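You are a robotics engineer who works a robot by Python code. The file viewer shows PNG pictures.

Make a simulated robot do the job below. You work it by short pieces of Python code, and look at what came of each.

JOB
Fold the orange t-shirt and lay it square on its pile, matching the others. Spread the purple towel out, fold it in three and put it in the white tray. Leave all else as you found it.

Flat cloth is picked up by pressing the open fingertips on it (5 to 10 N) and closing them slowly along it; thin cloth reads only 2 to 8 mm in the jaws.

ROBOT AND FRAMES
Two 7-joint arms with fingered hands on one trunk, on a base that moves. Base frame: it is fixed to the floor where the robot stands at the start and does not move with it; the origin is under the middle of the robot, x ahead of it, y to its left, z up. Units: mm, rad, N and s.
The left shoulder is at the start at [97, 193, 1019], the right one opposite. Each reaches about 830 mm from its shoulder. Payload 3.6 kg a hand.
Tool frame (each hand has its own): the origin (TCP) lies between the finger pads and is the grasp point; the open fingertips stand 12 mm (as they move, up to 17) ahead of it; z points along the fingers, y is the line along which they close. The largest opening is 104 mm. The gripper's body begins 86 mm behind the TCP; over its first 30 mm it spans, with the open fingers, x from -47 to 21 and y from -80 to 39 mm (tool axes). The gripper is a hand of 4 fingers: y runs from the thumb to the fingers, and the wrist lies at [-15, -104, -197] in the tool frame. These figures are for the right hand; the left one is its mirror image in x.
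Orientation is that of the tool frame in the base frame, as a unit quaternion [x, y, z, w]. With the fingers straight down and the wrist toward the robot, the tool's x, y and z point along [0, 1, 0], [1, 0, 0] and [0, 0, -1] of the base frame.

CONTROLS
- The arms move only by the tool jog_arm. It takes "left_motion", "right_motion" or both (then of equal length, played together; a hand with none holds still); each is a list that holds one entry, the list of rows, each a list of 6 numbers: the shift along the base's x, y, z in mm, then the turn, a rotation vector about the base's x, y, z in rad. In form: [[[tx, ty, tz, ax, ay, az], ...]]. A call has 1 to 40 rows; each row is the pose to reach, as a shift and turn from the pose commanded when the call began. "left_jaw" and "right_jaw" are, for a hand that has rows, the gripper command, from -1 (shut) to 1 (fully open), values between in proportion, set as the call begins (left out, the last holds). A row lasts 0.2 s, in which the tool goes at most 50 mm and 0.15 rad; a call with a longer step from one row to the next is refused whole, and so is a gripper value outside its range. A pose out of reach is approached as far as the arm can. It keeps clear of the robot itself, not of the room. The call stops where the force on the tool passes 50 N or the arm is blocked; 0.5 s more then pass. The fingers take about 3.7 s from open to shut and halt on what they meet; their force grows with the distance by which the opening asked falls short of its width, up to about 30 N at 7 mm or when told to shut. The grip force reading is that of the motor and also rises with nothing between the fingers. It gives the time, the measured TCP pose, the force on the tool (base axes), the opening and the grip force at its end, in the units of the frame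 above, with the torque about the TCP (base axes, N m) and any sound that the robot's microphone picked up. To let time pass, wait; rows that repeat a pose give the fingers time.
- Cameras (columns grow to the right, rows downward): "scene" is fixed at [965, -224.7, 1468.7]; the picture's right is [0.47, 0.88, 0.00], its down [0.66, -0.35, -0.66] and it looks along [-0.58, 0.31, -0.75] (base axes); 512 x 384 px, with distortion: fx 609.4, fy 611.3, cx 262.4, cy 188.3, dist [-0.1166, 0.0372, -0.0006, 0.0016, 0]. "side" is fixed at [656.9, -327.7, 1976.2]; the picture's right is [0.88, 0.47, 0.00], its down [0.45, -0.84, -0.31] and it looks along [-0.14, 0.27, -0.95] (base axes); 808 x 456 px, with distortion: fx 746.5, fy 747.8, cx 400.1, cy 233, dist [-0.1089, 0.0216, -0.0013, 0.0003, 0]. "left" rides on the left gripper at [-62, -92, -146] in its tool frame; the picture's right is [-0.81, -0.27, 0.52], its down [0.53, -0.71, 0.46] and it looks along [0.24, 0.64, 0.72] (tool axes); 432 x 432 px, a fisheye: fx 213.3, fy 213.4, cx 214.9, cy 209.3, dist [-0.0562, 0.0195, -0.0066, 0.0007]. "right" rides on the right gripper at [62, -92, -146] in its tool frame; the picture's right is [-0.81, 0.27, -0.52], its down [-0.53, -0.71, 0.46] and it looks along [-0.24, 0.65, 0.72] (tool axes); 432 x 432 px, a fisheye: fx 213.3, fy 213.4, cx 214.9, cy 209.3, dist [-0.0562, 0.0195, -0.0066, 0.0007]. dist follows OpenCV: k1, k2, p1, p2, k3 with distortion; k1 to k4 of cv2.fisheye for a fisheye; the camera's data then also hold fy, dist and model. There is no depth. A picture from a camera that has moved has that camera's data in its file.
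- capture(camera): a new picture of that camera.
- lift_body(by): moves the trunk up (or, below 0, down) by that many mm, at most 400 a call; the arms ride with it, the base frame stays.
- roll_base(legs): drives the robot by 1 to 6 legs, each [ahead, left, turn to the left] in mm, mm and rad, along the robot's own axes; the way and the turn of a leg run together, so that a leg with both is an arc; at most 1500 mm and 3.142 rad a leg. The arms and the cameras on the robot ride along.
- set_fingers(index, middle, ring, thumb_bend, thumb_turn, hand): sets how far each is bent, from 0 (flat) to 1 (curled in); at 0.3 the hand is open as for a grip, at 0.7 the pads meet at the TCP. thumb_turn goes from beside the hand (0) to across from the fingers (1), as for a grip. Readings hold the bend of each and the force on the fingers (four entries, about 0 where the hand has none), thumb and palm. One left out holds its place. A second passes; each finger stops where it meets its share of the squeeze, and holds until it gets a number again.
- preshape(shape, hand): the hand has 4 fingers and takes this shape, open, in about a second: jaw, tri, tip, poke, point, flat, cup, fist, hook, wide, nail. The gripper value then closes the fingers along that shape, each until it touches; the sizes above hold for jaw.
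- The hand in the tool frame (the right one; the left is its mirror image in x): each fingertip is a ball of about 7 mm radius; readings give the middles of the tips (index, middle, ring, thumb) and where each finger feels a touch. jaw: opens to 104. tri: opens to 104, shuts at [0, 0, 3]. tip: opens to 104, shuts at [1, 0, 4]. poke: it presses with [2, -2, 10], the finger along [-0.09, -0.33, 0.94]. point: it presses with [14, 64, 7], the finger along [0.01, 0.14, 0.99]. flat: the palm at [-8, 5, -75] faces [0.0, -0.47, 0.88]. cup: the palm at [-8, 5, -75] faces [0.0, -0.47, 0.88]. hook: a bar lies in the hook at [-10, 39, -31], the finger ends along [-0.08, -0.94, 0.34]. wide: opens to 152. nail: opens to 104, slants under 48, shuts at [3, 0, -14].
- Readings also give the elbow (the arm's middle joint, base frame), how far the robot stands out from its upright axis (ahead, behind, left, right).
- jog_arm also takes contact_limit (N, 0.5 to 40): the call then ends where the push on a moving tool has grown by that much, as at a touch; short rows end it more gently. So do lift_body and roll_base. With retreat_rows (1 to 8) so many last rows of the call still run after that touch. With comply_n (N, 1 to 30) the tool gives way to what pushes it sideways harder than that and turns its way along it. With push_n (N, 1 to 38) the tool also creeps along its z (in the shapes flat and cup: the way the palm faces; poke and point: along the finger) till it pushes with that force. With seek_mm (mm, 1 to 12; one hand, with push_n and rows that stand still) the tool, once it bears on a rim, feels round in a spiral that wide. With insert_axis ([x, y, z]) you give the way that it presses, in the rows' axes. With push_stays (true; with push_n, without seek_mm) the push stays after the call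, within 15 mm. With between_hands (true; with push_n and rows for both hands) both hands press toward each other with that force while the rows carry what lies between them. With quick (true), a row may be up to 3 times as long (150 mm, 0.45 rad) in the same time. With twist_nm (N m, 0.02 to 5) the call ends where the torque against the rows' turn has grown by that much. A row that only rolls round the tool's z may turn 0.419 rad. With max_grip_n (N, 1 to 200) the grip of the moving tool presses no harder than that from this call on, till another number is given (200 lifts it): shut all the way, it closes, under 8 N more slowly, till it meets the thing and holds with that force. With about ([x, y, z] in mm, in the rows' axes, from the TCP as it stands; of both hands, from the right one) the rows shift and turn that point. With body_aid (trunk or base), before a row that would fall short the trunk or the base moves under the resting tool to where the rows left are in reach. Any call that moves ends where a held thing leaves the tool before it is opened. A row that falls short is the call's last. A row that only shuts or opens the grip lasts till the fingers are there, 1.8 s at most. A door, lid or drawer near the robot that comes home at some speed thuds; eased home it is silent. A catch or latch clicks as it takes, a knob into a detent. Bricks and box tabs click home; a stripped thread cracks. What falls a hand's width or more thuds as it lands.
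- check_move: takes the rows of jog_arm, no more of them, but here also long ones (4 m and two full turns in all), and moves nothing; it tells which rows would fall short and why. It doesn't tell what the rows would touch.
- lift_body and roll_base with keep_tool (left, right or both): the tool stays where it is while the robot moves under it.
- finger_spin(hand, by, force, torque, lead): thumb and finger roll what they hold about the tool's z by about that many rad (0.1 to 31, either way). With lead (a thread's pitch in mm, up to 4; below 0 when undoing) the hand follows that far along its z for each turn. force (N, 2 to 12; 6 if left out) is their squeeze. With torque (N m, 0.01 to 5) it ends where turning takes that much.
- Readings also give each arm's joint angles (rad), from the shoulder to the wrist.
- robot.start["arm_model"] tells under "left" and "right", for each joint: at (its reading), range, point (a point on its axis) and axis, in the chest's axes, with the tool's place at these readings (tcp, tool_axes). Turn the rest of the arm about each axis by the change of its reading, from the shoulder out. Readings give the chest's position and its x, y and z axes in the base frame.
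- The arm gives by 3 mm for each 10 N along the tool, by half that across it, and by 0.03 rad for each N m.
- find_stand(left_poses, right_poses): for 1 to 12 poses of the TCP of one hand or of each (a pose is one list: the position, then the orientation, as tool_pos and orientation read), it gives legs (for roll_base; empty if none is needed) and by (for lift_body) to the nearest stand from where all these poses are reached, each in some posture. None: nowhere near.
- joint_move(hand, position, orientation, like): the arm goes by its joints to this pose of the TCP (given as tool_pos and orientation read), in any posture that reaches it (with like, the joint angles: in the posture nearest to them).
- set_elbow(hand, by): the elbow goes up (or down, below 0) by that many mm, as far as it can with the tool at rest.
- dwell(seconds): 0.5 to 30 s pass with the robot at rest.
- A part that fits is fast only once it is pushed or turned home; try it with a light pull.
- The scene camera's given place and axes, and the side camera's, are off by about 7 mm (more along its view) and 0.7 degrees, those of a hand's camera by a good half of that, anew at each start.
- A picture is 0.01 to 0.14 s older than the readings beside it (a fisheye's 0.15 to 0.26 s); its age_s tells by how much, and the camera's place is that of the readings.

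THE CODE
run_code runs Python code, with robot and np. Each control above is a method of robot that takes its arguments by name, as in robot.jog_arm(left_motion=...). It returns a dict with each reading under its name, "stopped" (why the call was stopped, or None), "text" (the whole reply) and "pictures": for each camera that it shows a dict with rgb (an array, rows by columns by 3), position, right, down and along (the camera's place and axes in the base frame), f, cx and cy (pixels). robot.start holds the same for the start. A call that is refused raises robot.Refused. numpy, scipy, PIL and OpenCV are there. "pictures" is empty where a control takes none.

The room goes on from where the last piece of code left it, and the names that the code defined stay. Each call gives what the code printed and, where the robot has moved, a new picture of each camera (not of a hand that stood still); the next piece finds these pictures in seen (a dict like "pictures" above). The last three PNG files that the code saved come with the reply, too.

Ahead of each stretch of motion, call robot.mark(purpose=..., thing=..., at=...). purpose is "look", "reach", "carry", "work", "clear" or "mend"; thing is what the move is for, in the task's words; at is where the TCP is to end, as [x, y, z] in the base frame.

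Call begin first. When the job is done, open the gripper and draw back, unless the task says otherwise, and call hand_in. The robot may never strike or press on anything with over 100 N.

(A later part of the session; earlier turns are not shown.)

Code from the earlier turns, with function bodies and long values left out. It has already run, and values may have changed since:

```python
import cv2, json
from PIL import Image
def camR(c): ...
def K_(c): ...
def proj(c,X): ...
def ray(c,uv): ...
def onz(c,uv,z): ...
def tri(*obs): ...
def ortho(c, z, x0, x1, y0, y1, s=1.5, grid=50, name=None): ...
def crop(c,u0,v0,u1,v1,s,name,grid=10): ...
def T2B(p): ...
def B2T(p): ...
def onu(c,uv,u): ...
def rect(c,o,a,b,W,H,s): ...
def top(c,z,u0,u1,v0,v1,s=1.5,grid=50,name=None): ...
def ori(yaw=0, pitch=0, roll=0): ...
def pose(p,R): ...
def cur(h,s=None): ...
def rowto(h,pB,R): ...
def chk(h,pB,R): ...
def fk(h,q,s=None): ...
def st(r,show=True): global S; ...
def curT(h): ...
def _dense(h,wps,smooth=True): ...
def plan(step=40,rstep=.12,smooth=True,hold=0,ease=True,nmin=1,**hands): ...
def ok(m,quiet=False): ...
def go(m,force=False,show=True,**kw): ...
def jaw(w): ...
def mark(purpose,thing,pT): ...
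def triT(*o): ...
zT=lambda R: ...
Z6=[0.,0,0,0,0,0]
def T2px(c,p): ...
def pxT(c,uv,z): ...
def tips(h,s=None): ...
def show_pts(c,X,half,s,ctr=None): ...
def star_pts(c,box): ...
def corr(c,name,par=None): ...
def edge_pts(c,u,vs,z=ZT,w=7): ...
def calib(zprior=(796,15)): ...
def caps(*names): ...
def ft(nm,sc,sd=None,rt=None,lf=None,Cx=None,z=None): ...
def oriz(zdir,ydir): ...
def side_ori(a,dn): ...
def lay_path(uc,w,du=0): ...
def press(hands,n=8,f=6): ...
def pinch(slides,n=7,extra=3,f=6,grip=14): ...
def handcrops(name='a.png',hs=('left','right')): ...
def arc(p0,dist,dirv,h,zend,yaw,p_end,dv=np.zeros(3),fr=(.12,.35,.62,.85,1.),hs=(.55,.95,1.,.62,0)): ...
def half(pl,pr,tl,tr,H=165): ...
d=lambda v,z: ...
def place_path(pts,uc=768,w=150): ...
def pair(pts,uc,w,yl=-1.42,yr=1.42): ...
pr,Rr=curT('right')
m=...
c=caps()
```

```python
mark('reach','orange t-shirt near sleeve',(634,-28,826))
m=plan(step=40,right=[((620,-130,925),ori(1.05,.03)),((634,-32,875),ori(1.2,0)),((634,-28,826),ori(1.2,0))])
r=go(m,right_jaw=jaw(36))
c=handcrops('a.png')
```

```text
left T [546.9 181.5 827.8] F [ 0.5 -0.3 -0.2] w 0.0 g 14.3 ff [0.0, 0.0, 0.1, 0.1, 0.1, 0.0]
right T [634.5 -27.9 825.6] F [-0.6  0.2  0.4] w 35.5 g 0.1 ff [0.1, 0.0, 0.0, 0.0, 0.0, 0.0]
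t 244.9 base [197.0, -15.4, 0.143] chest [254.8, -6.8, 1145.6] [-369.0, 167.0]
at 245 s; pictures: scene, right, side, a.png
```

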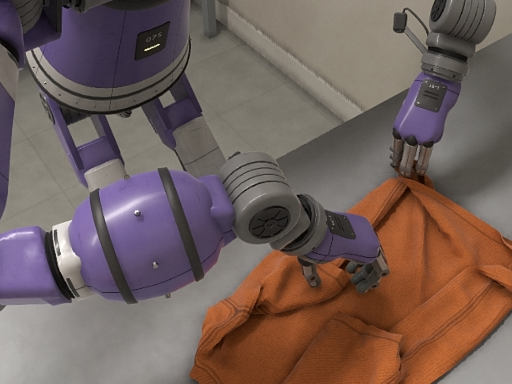

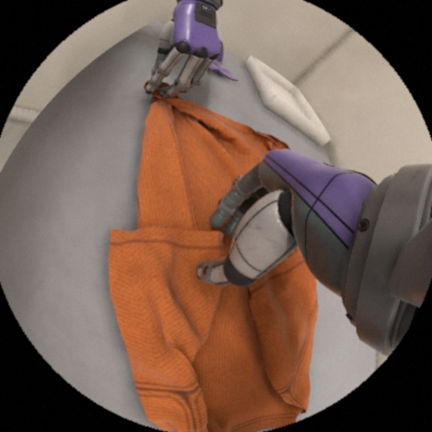

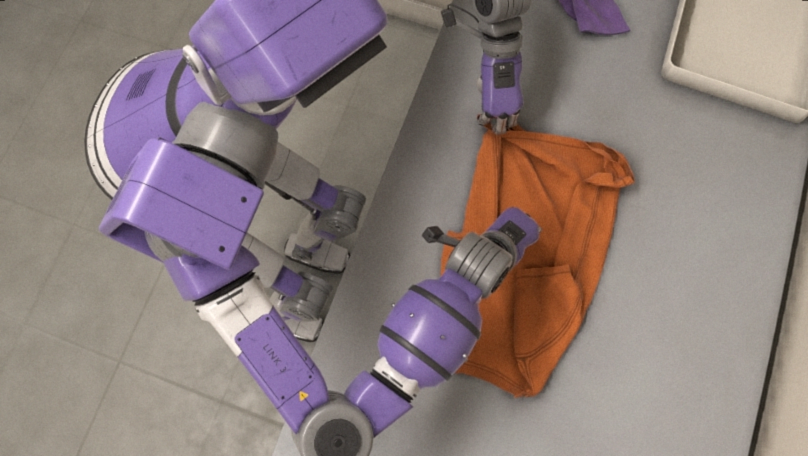

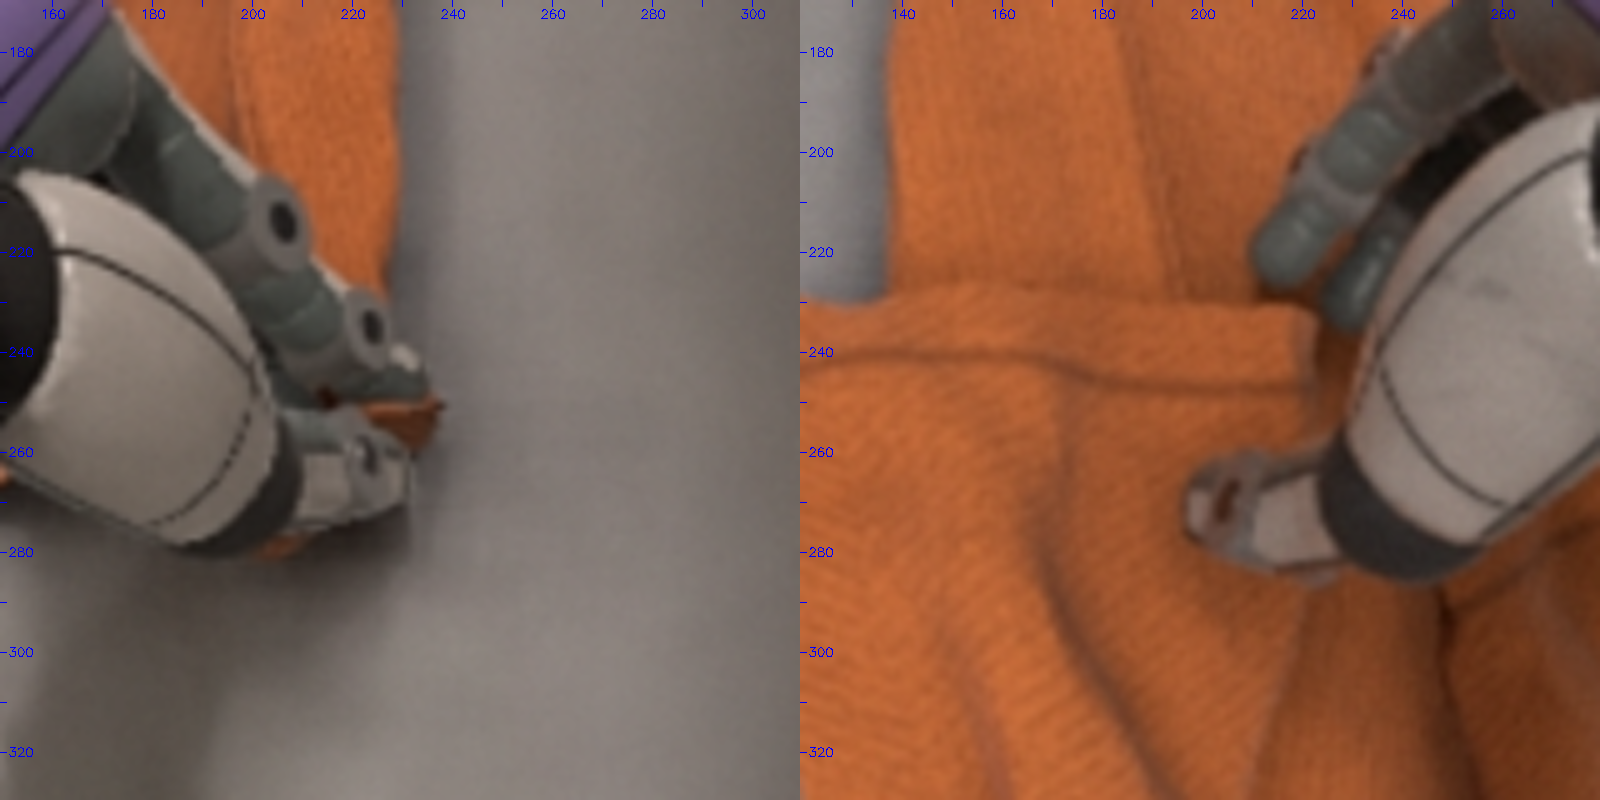

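```python
def airpinch(slides,n=7,extra=2,grip=14):
    m={}
    for h,d in slides.items():
        dB=T2B(np.array(d,float)); m[h+'_motion']=[[[float(x) for x in dB*min(1,(i+1)/n)]+[0.,0.,0.] for i in range(n+extra)]]; m[h+'_jaw']=-1
    r=st(robot.jog_arm(**m,max_grip_n=grip))
    for h in slides: print(h,r[h+'_fingertips'])
    return r
r=airpinch({'right':(-5,-12,-1)})
mark('work','orange t-shirt near side',(655,-62,880))
m=plan(step=25,left=[((552,182,858),ori(-1.15,0)),((585,184,878),ori(-1.25,0))],right=[((632,-43,858),ori(1.15,0)),((660,-65,884),ori(.9,0))])
r=go(m); print(r['left_fingertips'],r['right_fingertips'])
```

```text
left T [546.9 181.5 827.7] F [ 0.4 -0.4 -0.1] w 0.0 g 13.9 ff [0.0, 0.0, 0.0, 0.0, 0.0, 0.0]
right T [629.1 -39.6 825.2] F [-0.2 -0.1  0.3] w 0.0 g 13.7 ff [0.1, 0.0, 0.0, 0.1, 0.0, 0.0]
t 247.1 base [197.0, -15.4, 0.143] chest [254.8, -6.8, 1145.6] [-369.0, 167.0]
right [[7.3, 3.9, 4.8], [-11.3, 4.0, 4.3], [-27.2, -0.5, 0.3], [-0.6, -7.4, 3.8]]
left T [585.4 183.7 878.6] F [-0.1 -0.2 -0.2] w 0.0 g 14.3 ff [0.0, 0.0, 0.0, 0.0, 0.0, 0.0]
right T [660.  -65.4 884.1] F [-0.5  0.1 -0.1] w 0.0 g 13.5 ff [0.0, 0.0, 0.0, 0.0, 0.0, 0.0]
t 248.9 base [197.0, -15.4, 0.143] chest [254.8, -6.8, 1145.6] [-369.0, 167.0]
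[[-10.0, 0.6, 3.6], [11.6, 5.6, 3.2], [26.8, -0.5, 0.3], [0.0, -11.0, 5.1]] [[9.1, 0.1, 3.3], [-10.9, 3.0, 3.6], [-27.1, -1.6, -0.3], [-0.6, -7.4, 3.8]]
at 249 s; pictures: scene, right, left, side
```

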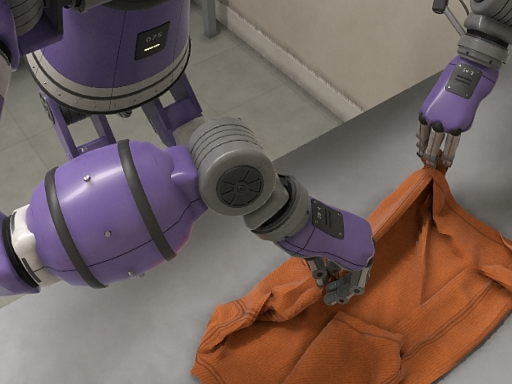

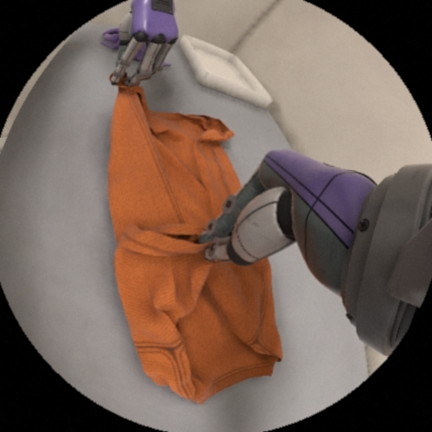

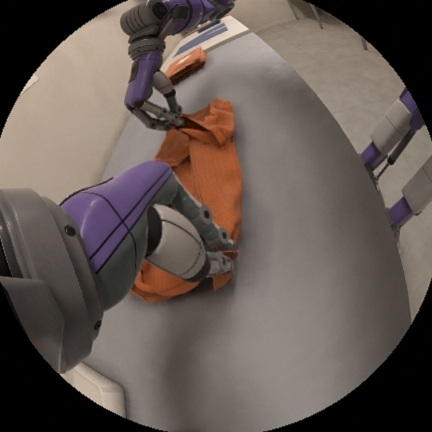

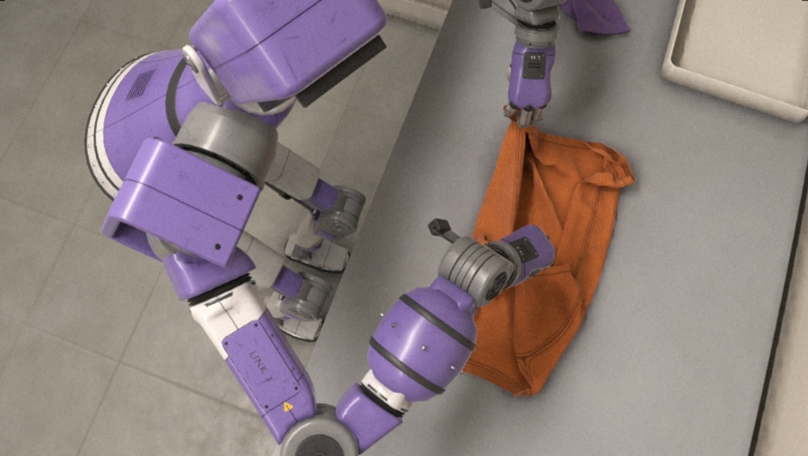

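```python
mark('work','orange t-shirt near side',(735,-142,836))
m=plan(step=25,left=[((632,186,862),ori(-1.33,0)),((658,187,828),ori(-1.38,0))],right=[((703,-112,872),ori(.5,.05)),((735,-142,836),ori(.2,.15))])
r=go(m); print(r['left_fingertips'],r['right_fingertips'])
c=caps()
top(c['side'],808,500,860,-280,240,2.6,50,'a.png')
top(c['scene'],808,500,860,-280,240,2.6,50,'b.png')
Image.fromarray(np.hstack([cv2.resize(c[h]['rgb'],None,fx=1.8,fy=1.8,interpolation=cv2.INTER_CUBIC) for h in ('left','right')])).save('c.png')
```

```text
left T [658.5 185.  828.4] F [ 0.9 -5.   0.7] w 0.0 g 13.5 ff [0.1, 0.0, 0.0, 0.1, 0.0, 0.0]
right T [ 735.1 -140.9  836.3] F [-1.6  5.1  0. ] w 0.0 g 14.0 ff [0.0, 0.0, 0.0, 0.1, 0.0, 0.0]
t 251.1 base [197.1, -15.4, 0.143] chest [254.9, -6.8, 1145.4] [-369.0, 167.0]
[[-9.1, 0.1, 4.0], [11.3, 10.2, 5.9], [26.8, -0.5, 0.3], [4.1, -10.2, 3.6]] [[7.2, 1.5, 4.5], [-10.9, 3.0, 3.6], [-27.1, -1.6, -0.3], [-1.3, -7.7, 3.1]]
at 252 s; pictures: scene, right, left, side, a.png, b.png, c.png
```

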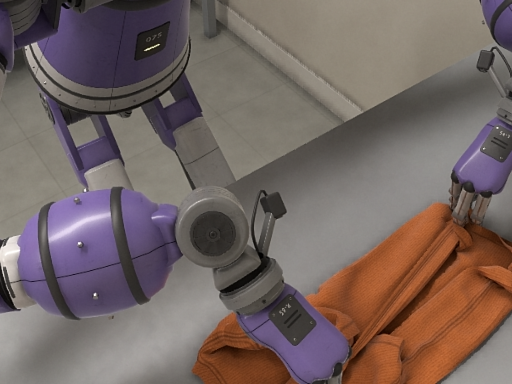

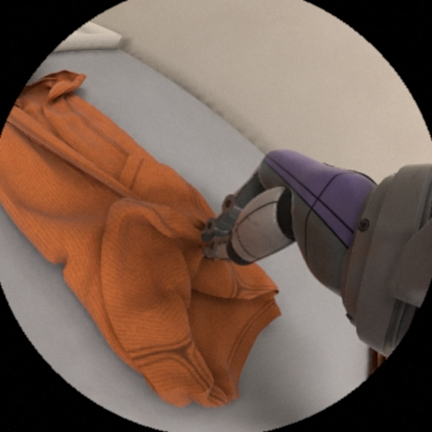

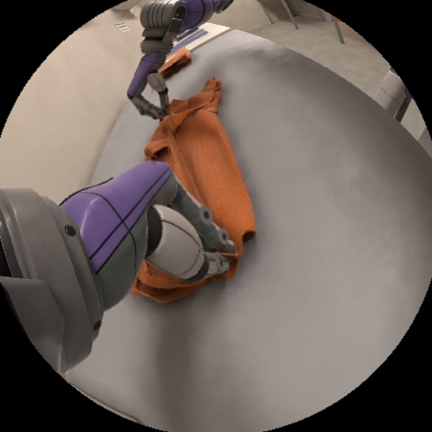

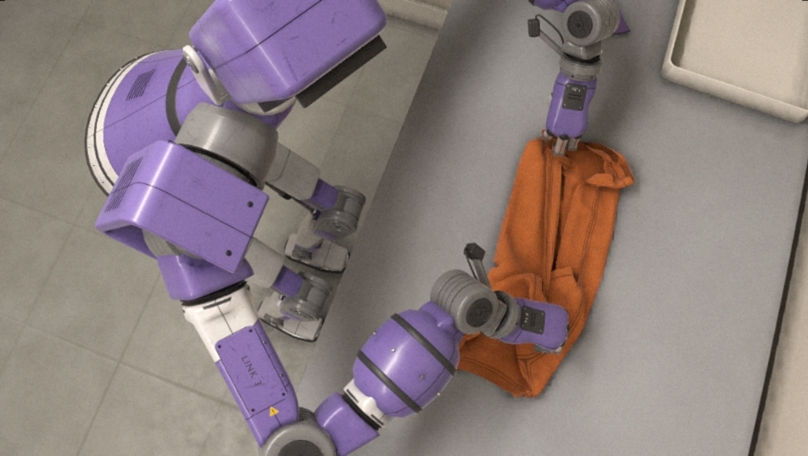

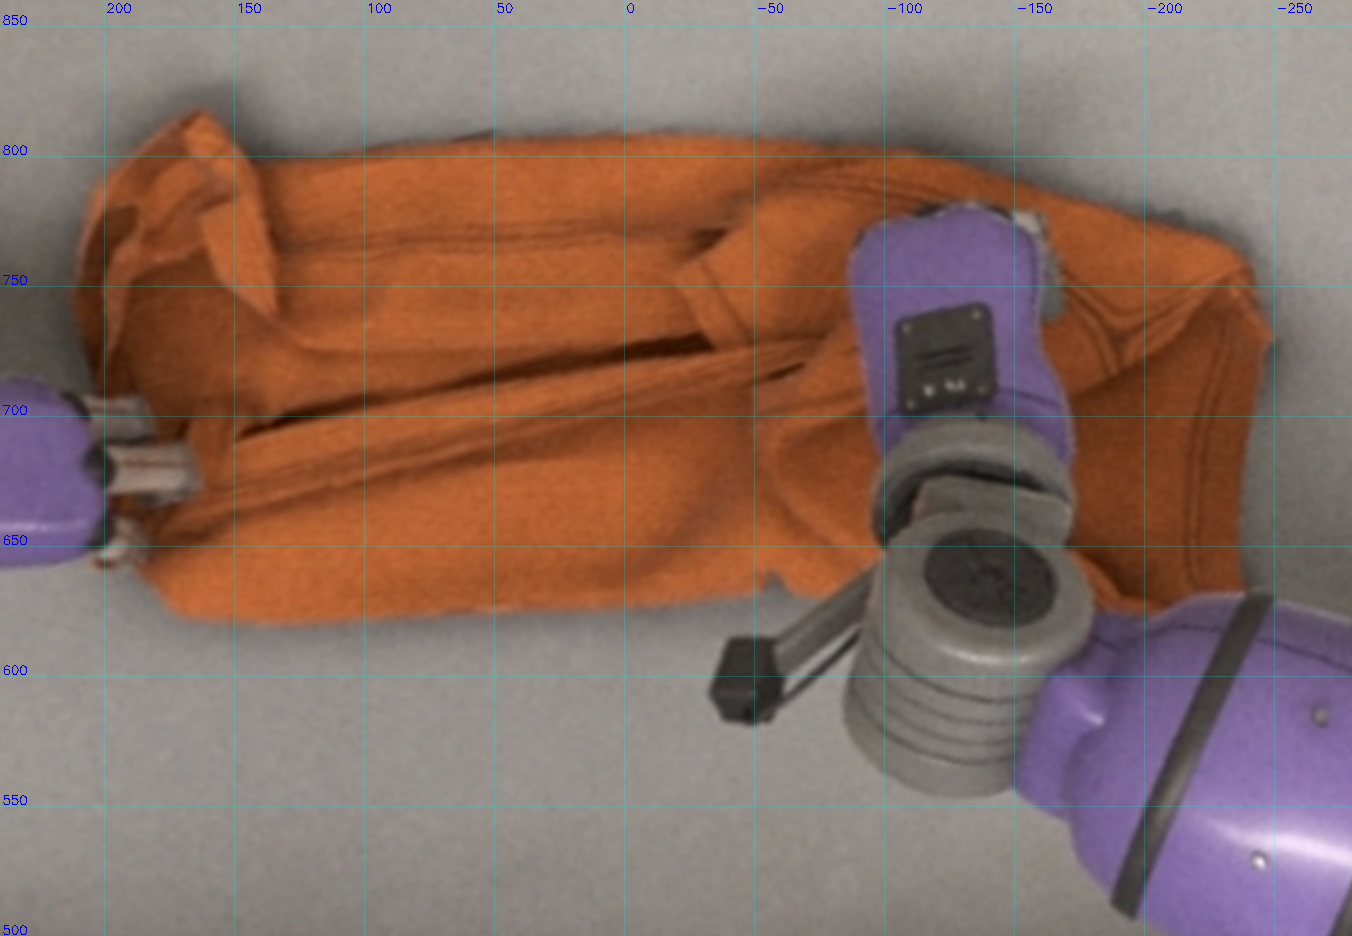

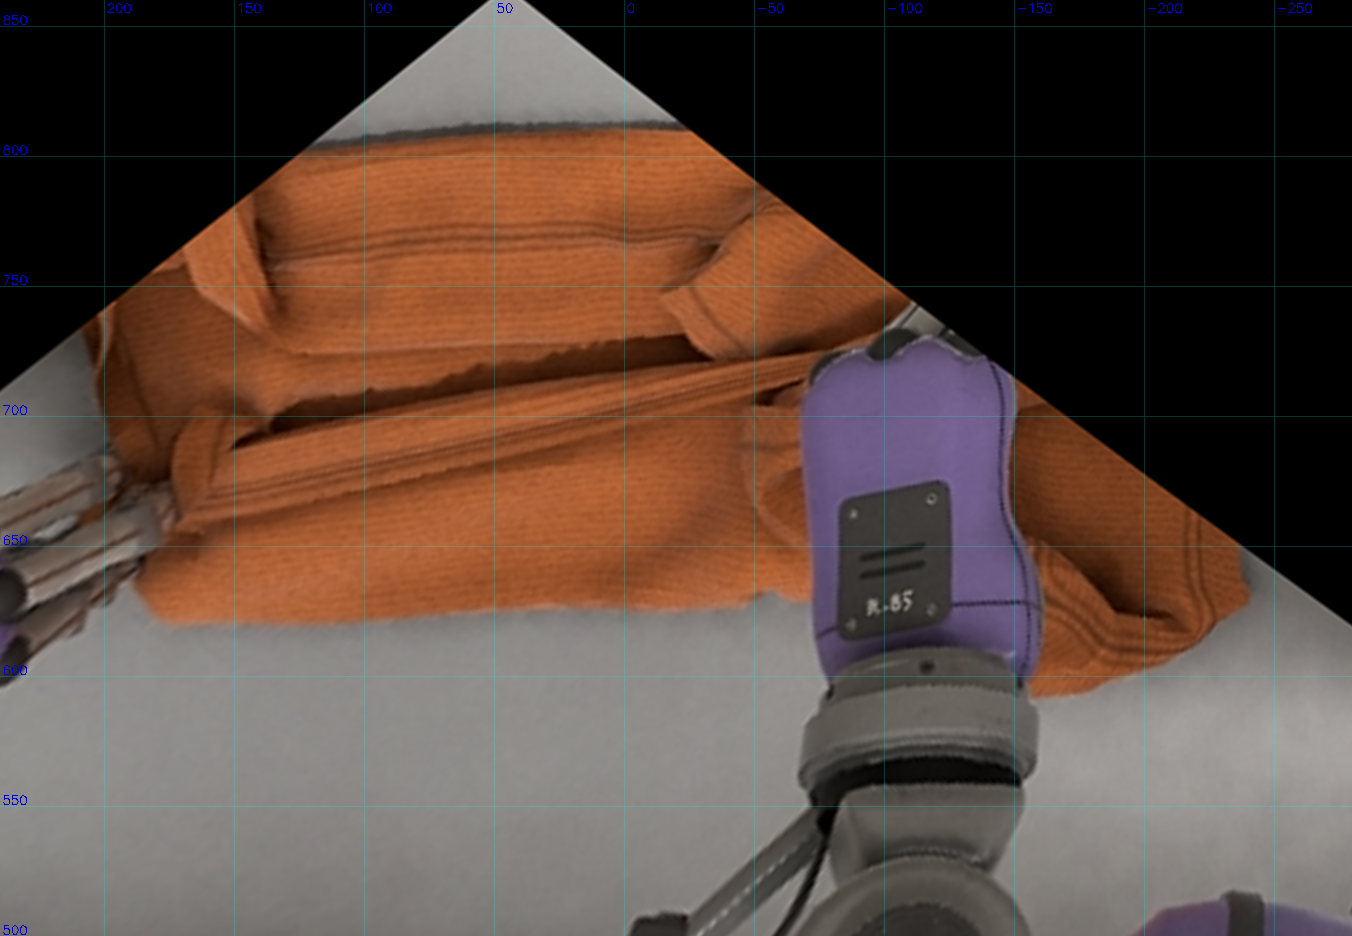

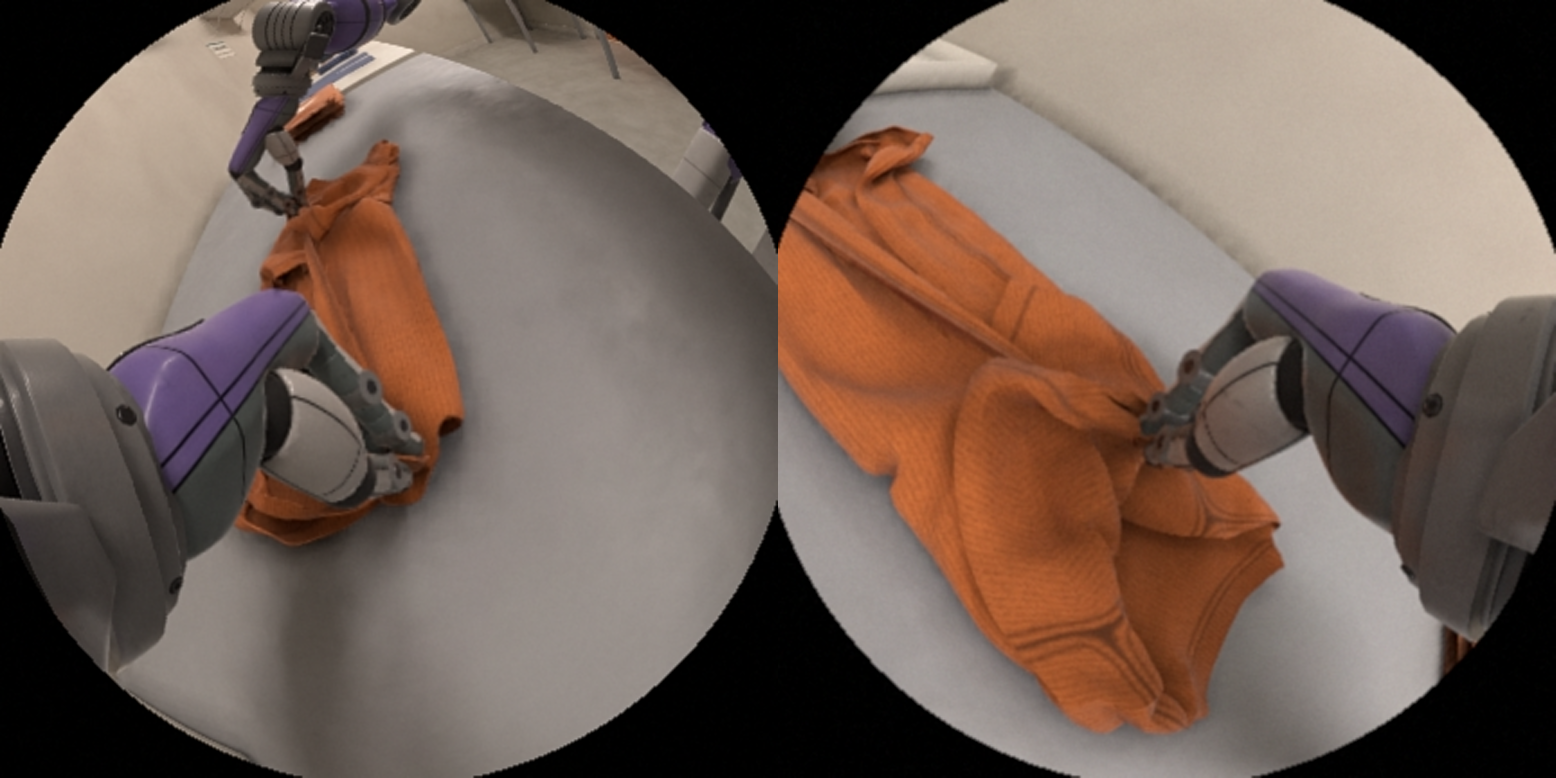

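```python
mark('mend','orange t-shirt near side',(660,-138,840))
Lw=[((648,184,868),ori(-1.35,0)),((603,184,880),ori(-1.3,0)),((580,184,868),ori(-1.3,0))]
Rw=[((700,-136,888),ori(.4,.1)),((615,-142,897),ori(.6,0)),((578,-142,878),ori(.6,0))]
m=plan(step=22,left=Lw,right=Rw); r=go(m); print(r['left_fingertips'],r['right_fingertips'])
c=caps()
top(c['side'],808,500,860,-280,240,2.6,50,'a.png')
top(c['scene'],808,500,860,-280,240,2.6,50,'b.png')
Image.fromarray(np.hstack([cv2.resize(c[h]['rgb'],None,fx=1.8,fy=1.8,interpolation=cv2.INTER_CUBIC) for h in ('left','right')])).save('c.png')
```

```text
CHECK: 10 rows ['right hand would fall short: row 10 (row 10: joint 4 at its end (1 is at the shoulder); short by 4.0 mm and 0.0 rad; the last pose is in reach with the trunk moved by 50.0 mm; with body_aid the robot looks for a place from which the rows are in reach)']
Traceback (most recent call last):
  File "code96", line 5, in <module>
    m=plan(step=22,left=Lw,right=Rw); r=go(m); print(r['left_fingertips'],r['right_fingertips'])
                                        ~~^^^
  File "code10", line 48, in go
    if not force and not ok(m,True): raise RuntimeError('not in reach')
                                     ^^^^^^^^^^^^^^^^^^^^^^^^^^^^^^^^^^
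RuntimeError: not in reach
at 252 s; pictures: scene, side
```

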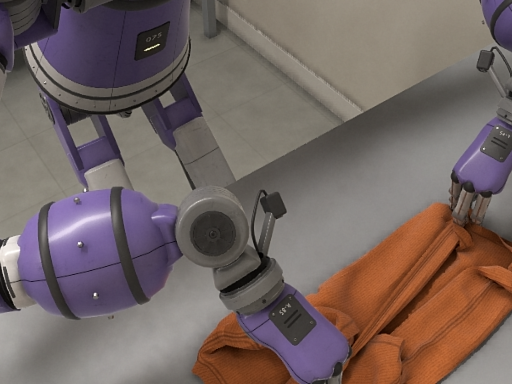

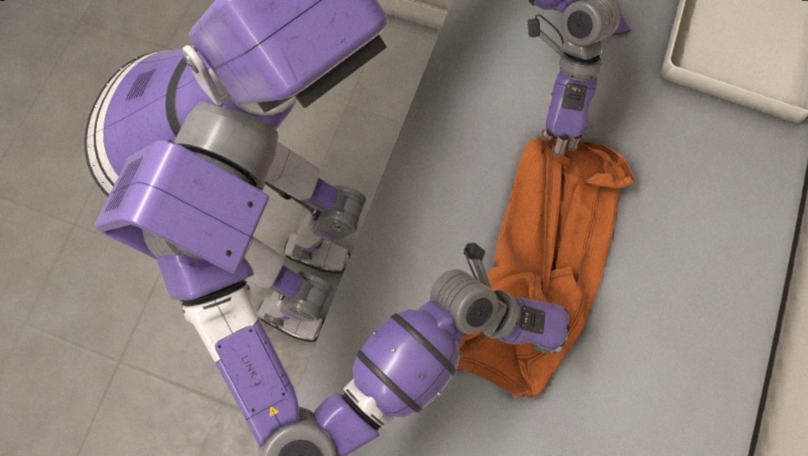

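```python
Lw=[((648,184,868),ori(-1.35,0)),((603,184,880),ori(-1.3,0)),((578,184,866),ori(-1.3,0))]
Rw=[((700,-136,888),ori(.45,.08)),((615,-142,895),ori(.75,-.05)),((575,-142,874),ori(.85,-.1))]
m=plan(step=22,left=Lw,right=Rw); r=go(m); print(r['left_fingertips'],r['right_fingertips'])
c=caps()
top(c['side'],808,500,860,-280,240,2.6,50,'a.png')
top(c['scene'],808,500,860,-280,240,2.6,50,'b.png')
Image.fromarray(np.hstack([cv2.resize(c[h]['rgb'],None,fx=1.8,fy=1.8,interpolation=cv2.INTER_CUBIC) for h in ('left','right')])).save('c.png')
```

```text
left T [577.8 185.2 865.7] F [ 0.1 -3.3  0.3] w 0.0 g 13.9 ff [0.0, 0.0, 0.0, 0.0, 0.0, 0.1]
right T [ 575.7 -143.2  873.4] F [-0.3  3.6  0. ] w 0.0 g 13.2 ff [0.0, 0.0, 0.1, 0.0, 0.0, 0.0]
t 254.3 base [197.1, -15.4, 0.143] chest [254.8, -6.8, 1145.8] [-369.0, 167.0]
[[-9.1, 0.1, 4.0], [11.8, 10.6, 4.5], [26.8, -0.5, 0.3], [4.1, -10.2, 3.6]] [[3.9, 2.1, 4.6], [-11.4, 3.9, 5.3], [-27.1, -1.6, -0.3], [-2.8, -5.1, 2.3]]
at 254 s; pictures: scene, right, left, side, a.png, b.png, c.png
```

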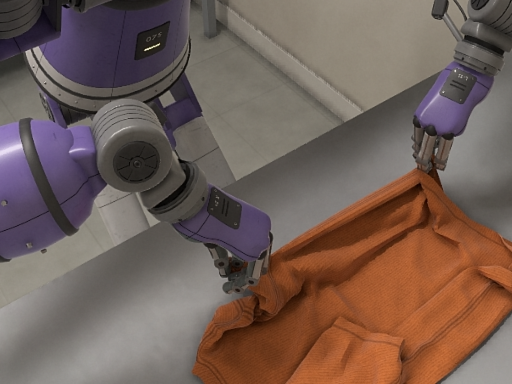

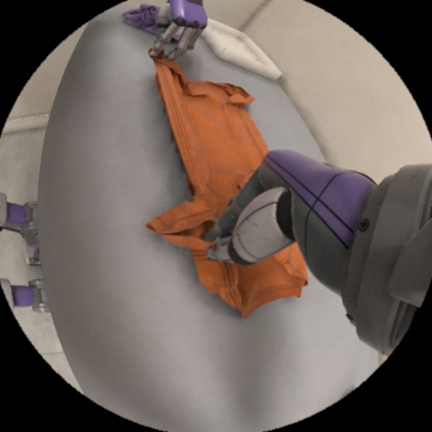

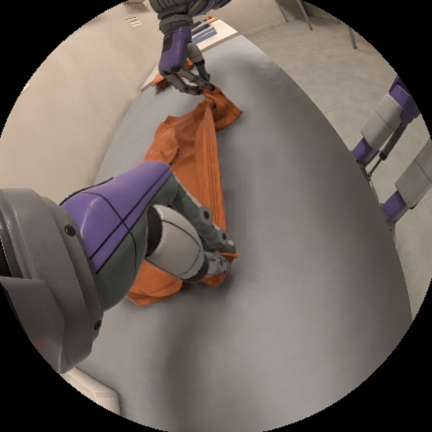

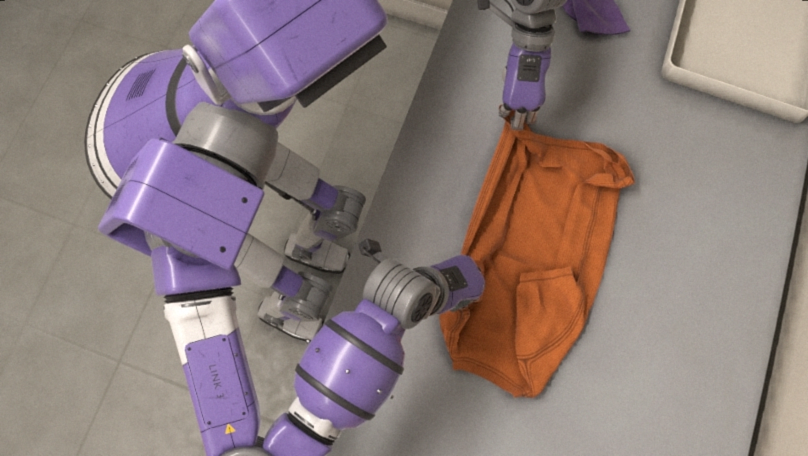

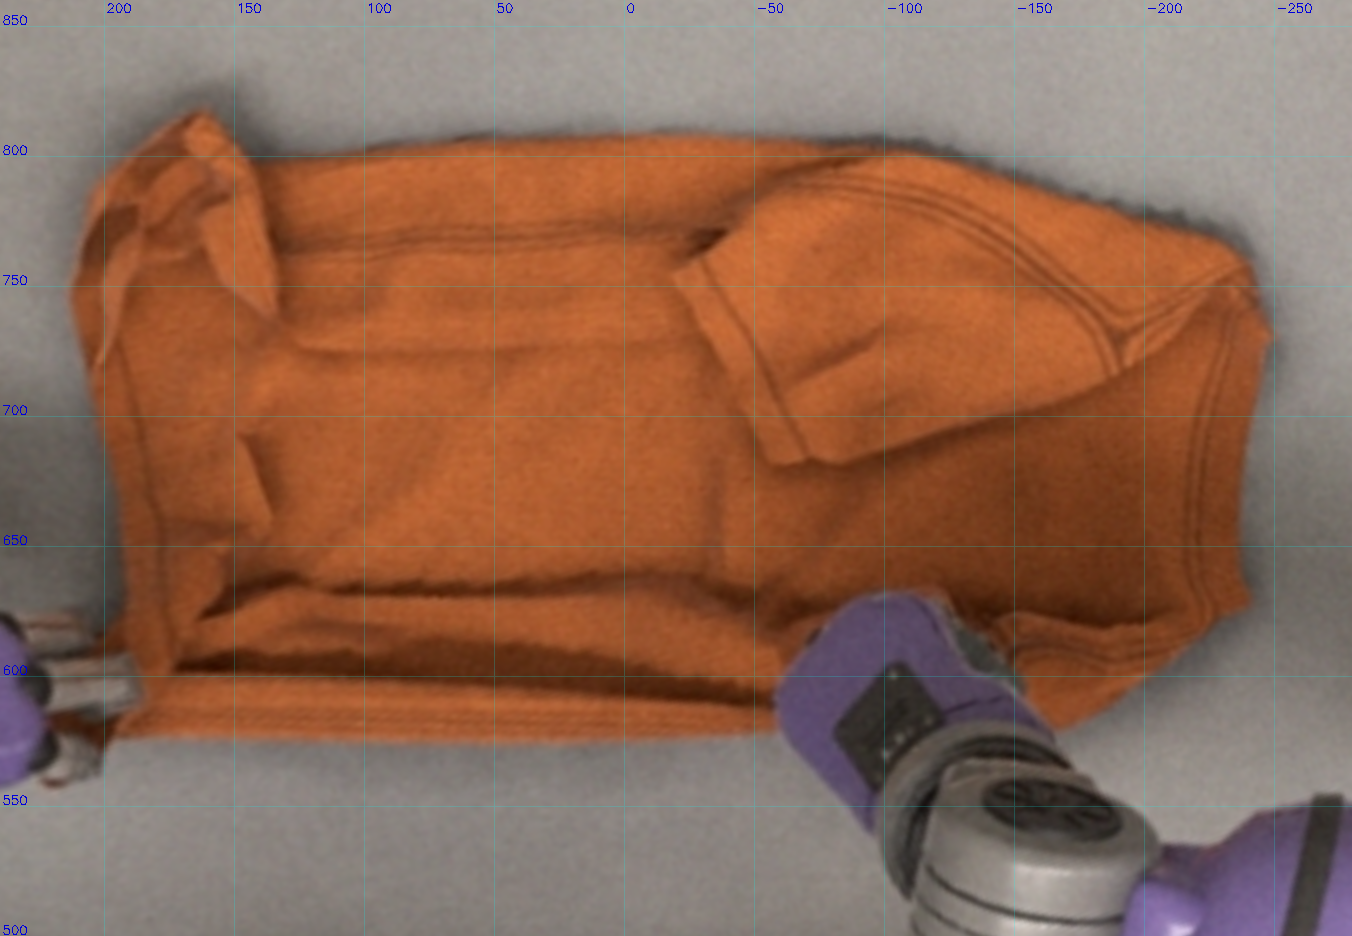

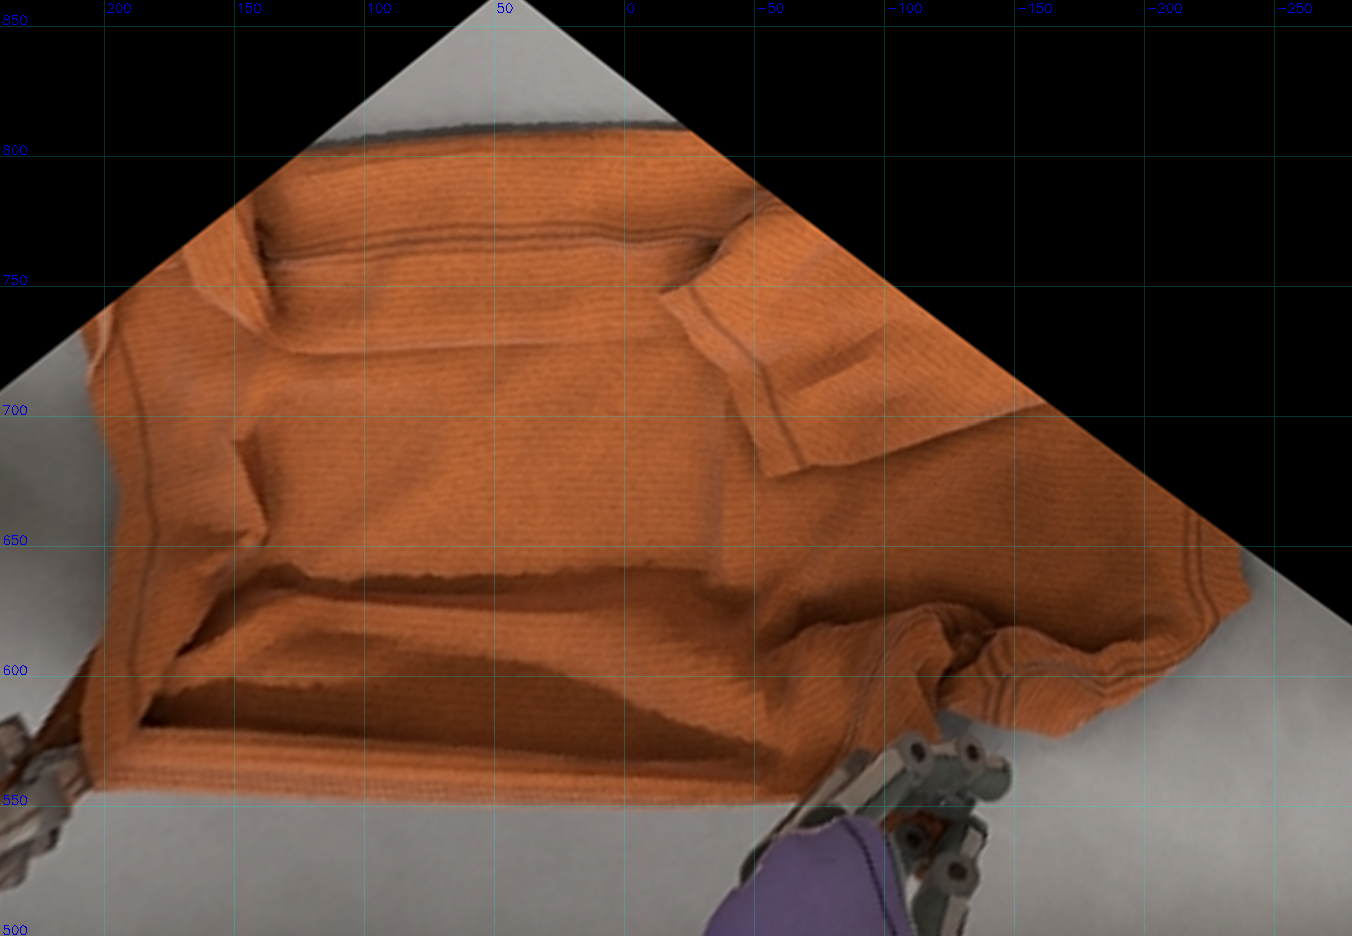

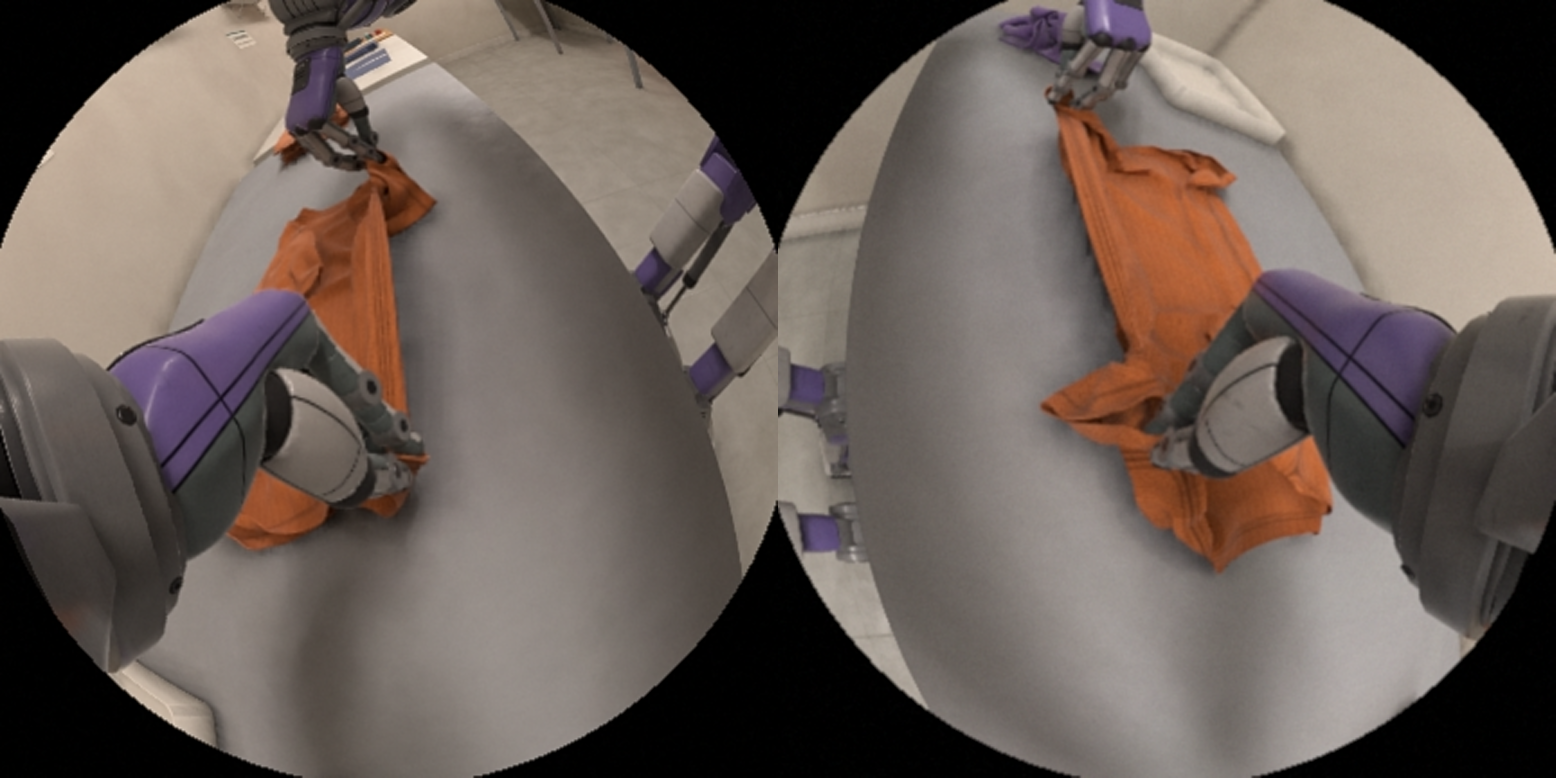

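```python
mark('work','orange t-shirt near side',(690,-85,830))
Lw=[((600,184,868),ori(-1.32,0)),((635,184,852),ori(-1.35,0)),((652,184,828),ori(-1.38,0)),((652,186,822),ori(-1.38,0))]
Rw=[((598,-139,874),ori(.75,-.05)),((635,-138,860),ori(.6,0)),((655,-136,838),ori(.5,0)),((692,-85,832),ori(.4,.05))]
m=plan(step=20,left=Lw,right=Rw); r=go(m); print(r['left_fingertips'],r['right_fingertips'])
c=caps()
top(c['side'],808,500,860,-280,240,2.6,50,'a.png')
top(c['scene'],808,500,860,-280,240,2.6,50,'b.png')
Image.fromarray(np.hstack([cv2.resize(c[h]['rgb'],None,fx=1.8,fy=1.8,interpolation=cv2.INTER_CUBIC) for h in ('left','right')])).save('c.png')
```

```text
left T [652.1 187.  822. ] F [-0.1 -0.5  1.2] w 0.0 g 14.0 ff [0.0, 0.0, 0.0, 0.0, 0.1, 0.0]
right T [691.4 -85.1 832. ] F [-0.6 -0.3  0. ] w 0.0 g 14.1 ff [0.1, 0.0, 0.0, 0.0, 0.1, 0.1]
t 256.6 base [197.0, -15.4, 0.143] chest [254.9, -6.9, 1144.8] [-369.0, 167.0]
[[-8.8, -1.1, 3.1], [11.0, 7.8, 5.0], [26.8, -0.5, 0.3], [4.1, -10.2, 3.6]] [[3.9, 2.1, 4.6], [-11.4, 3.9, 5.3], [-27.1, -1.6, -0.3], [-3.3, -6.4, 3.0]]
at 257 s; pictures: scene, right, left, side, a.png, b.png, c.png
```

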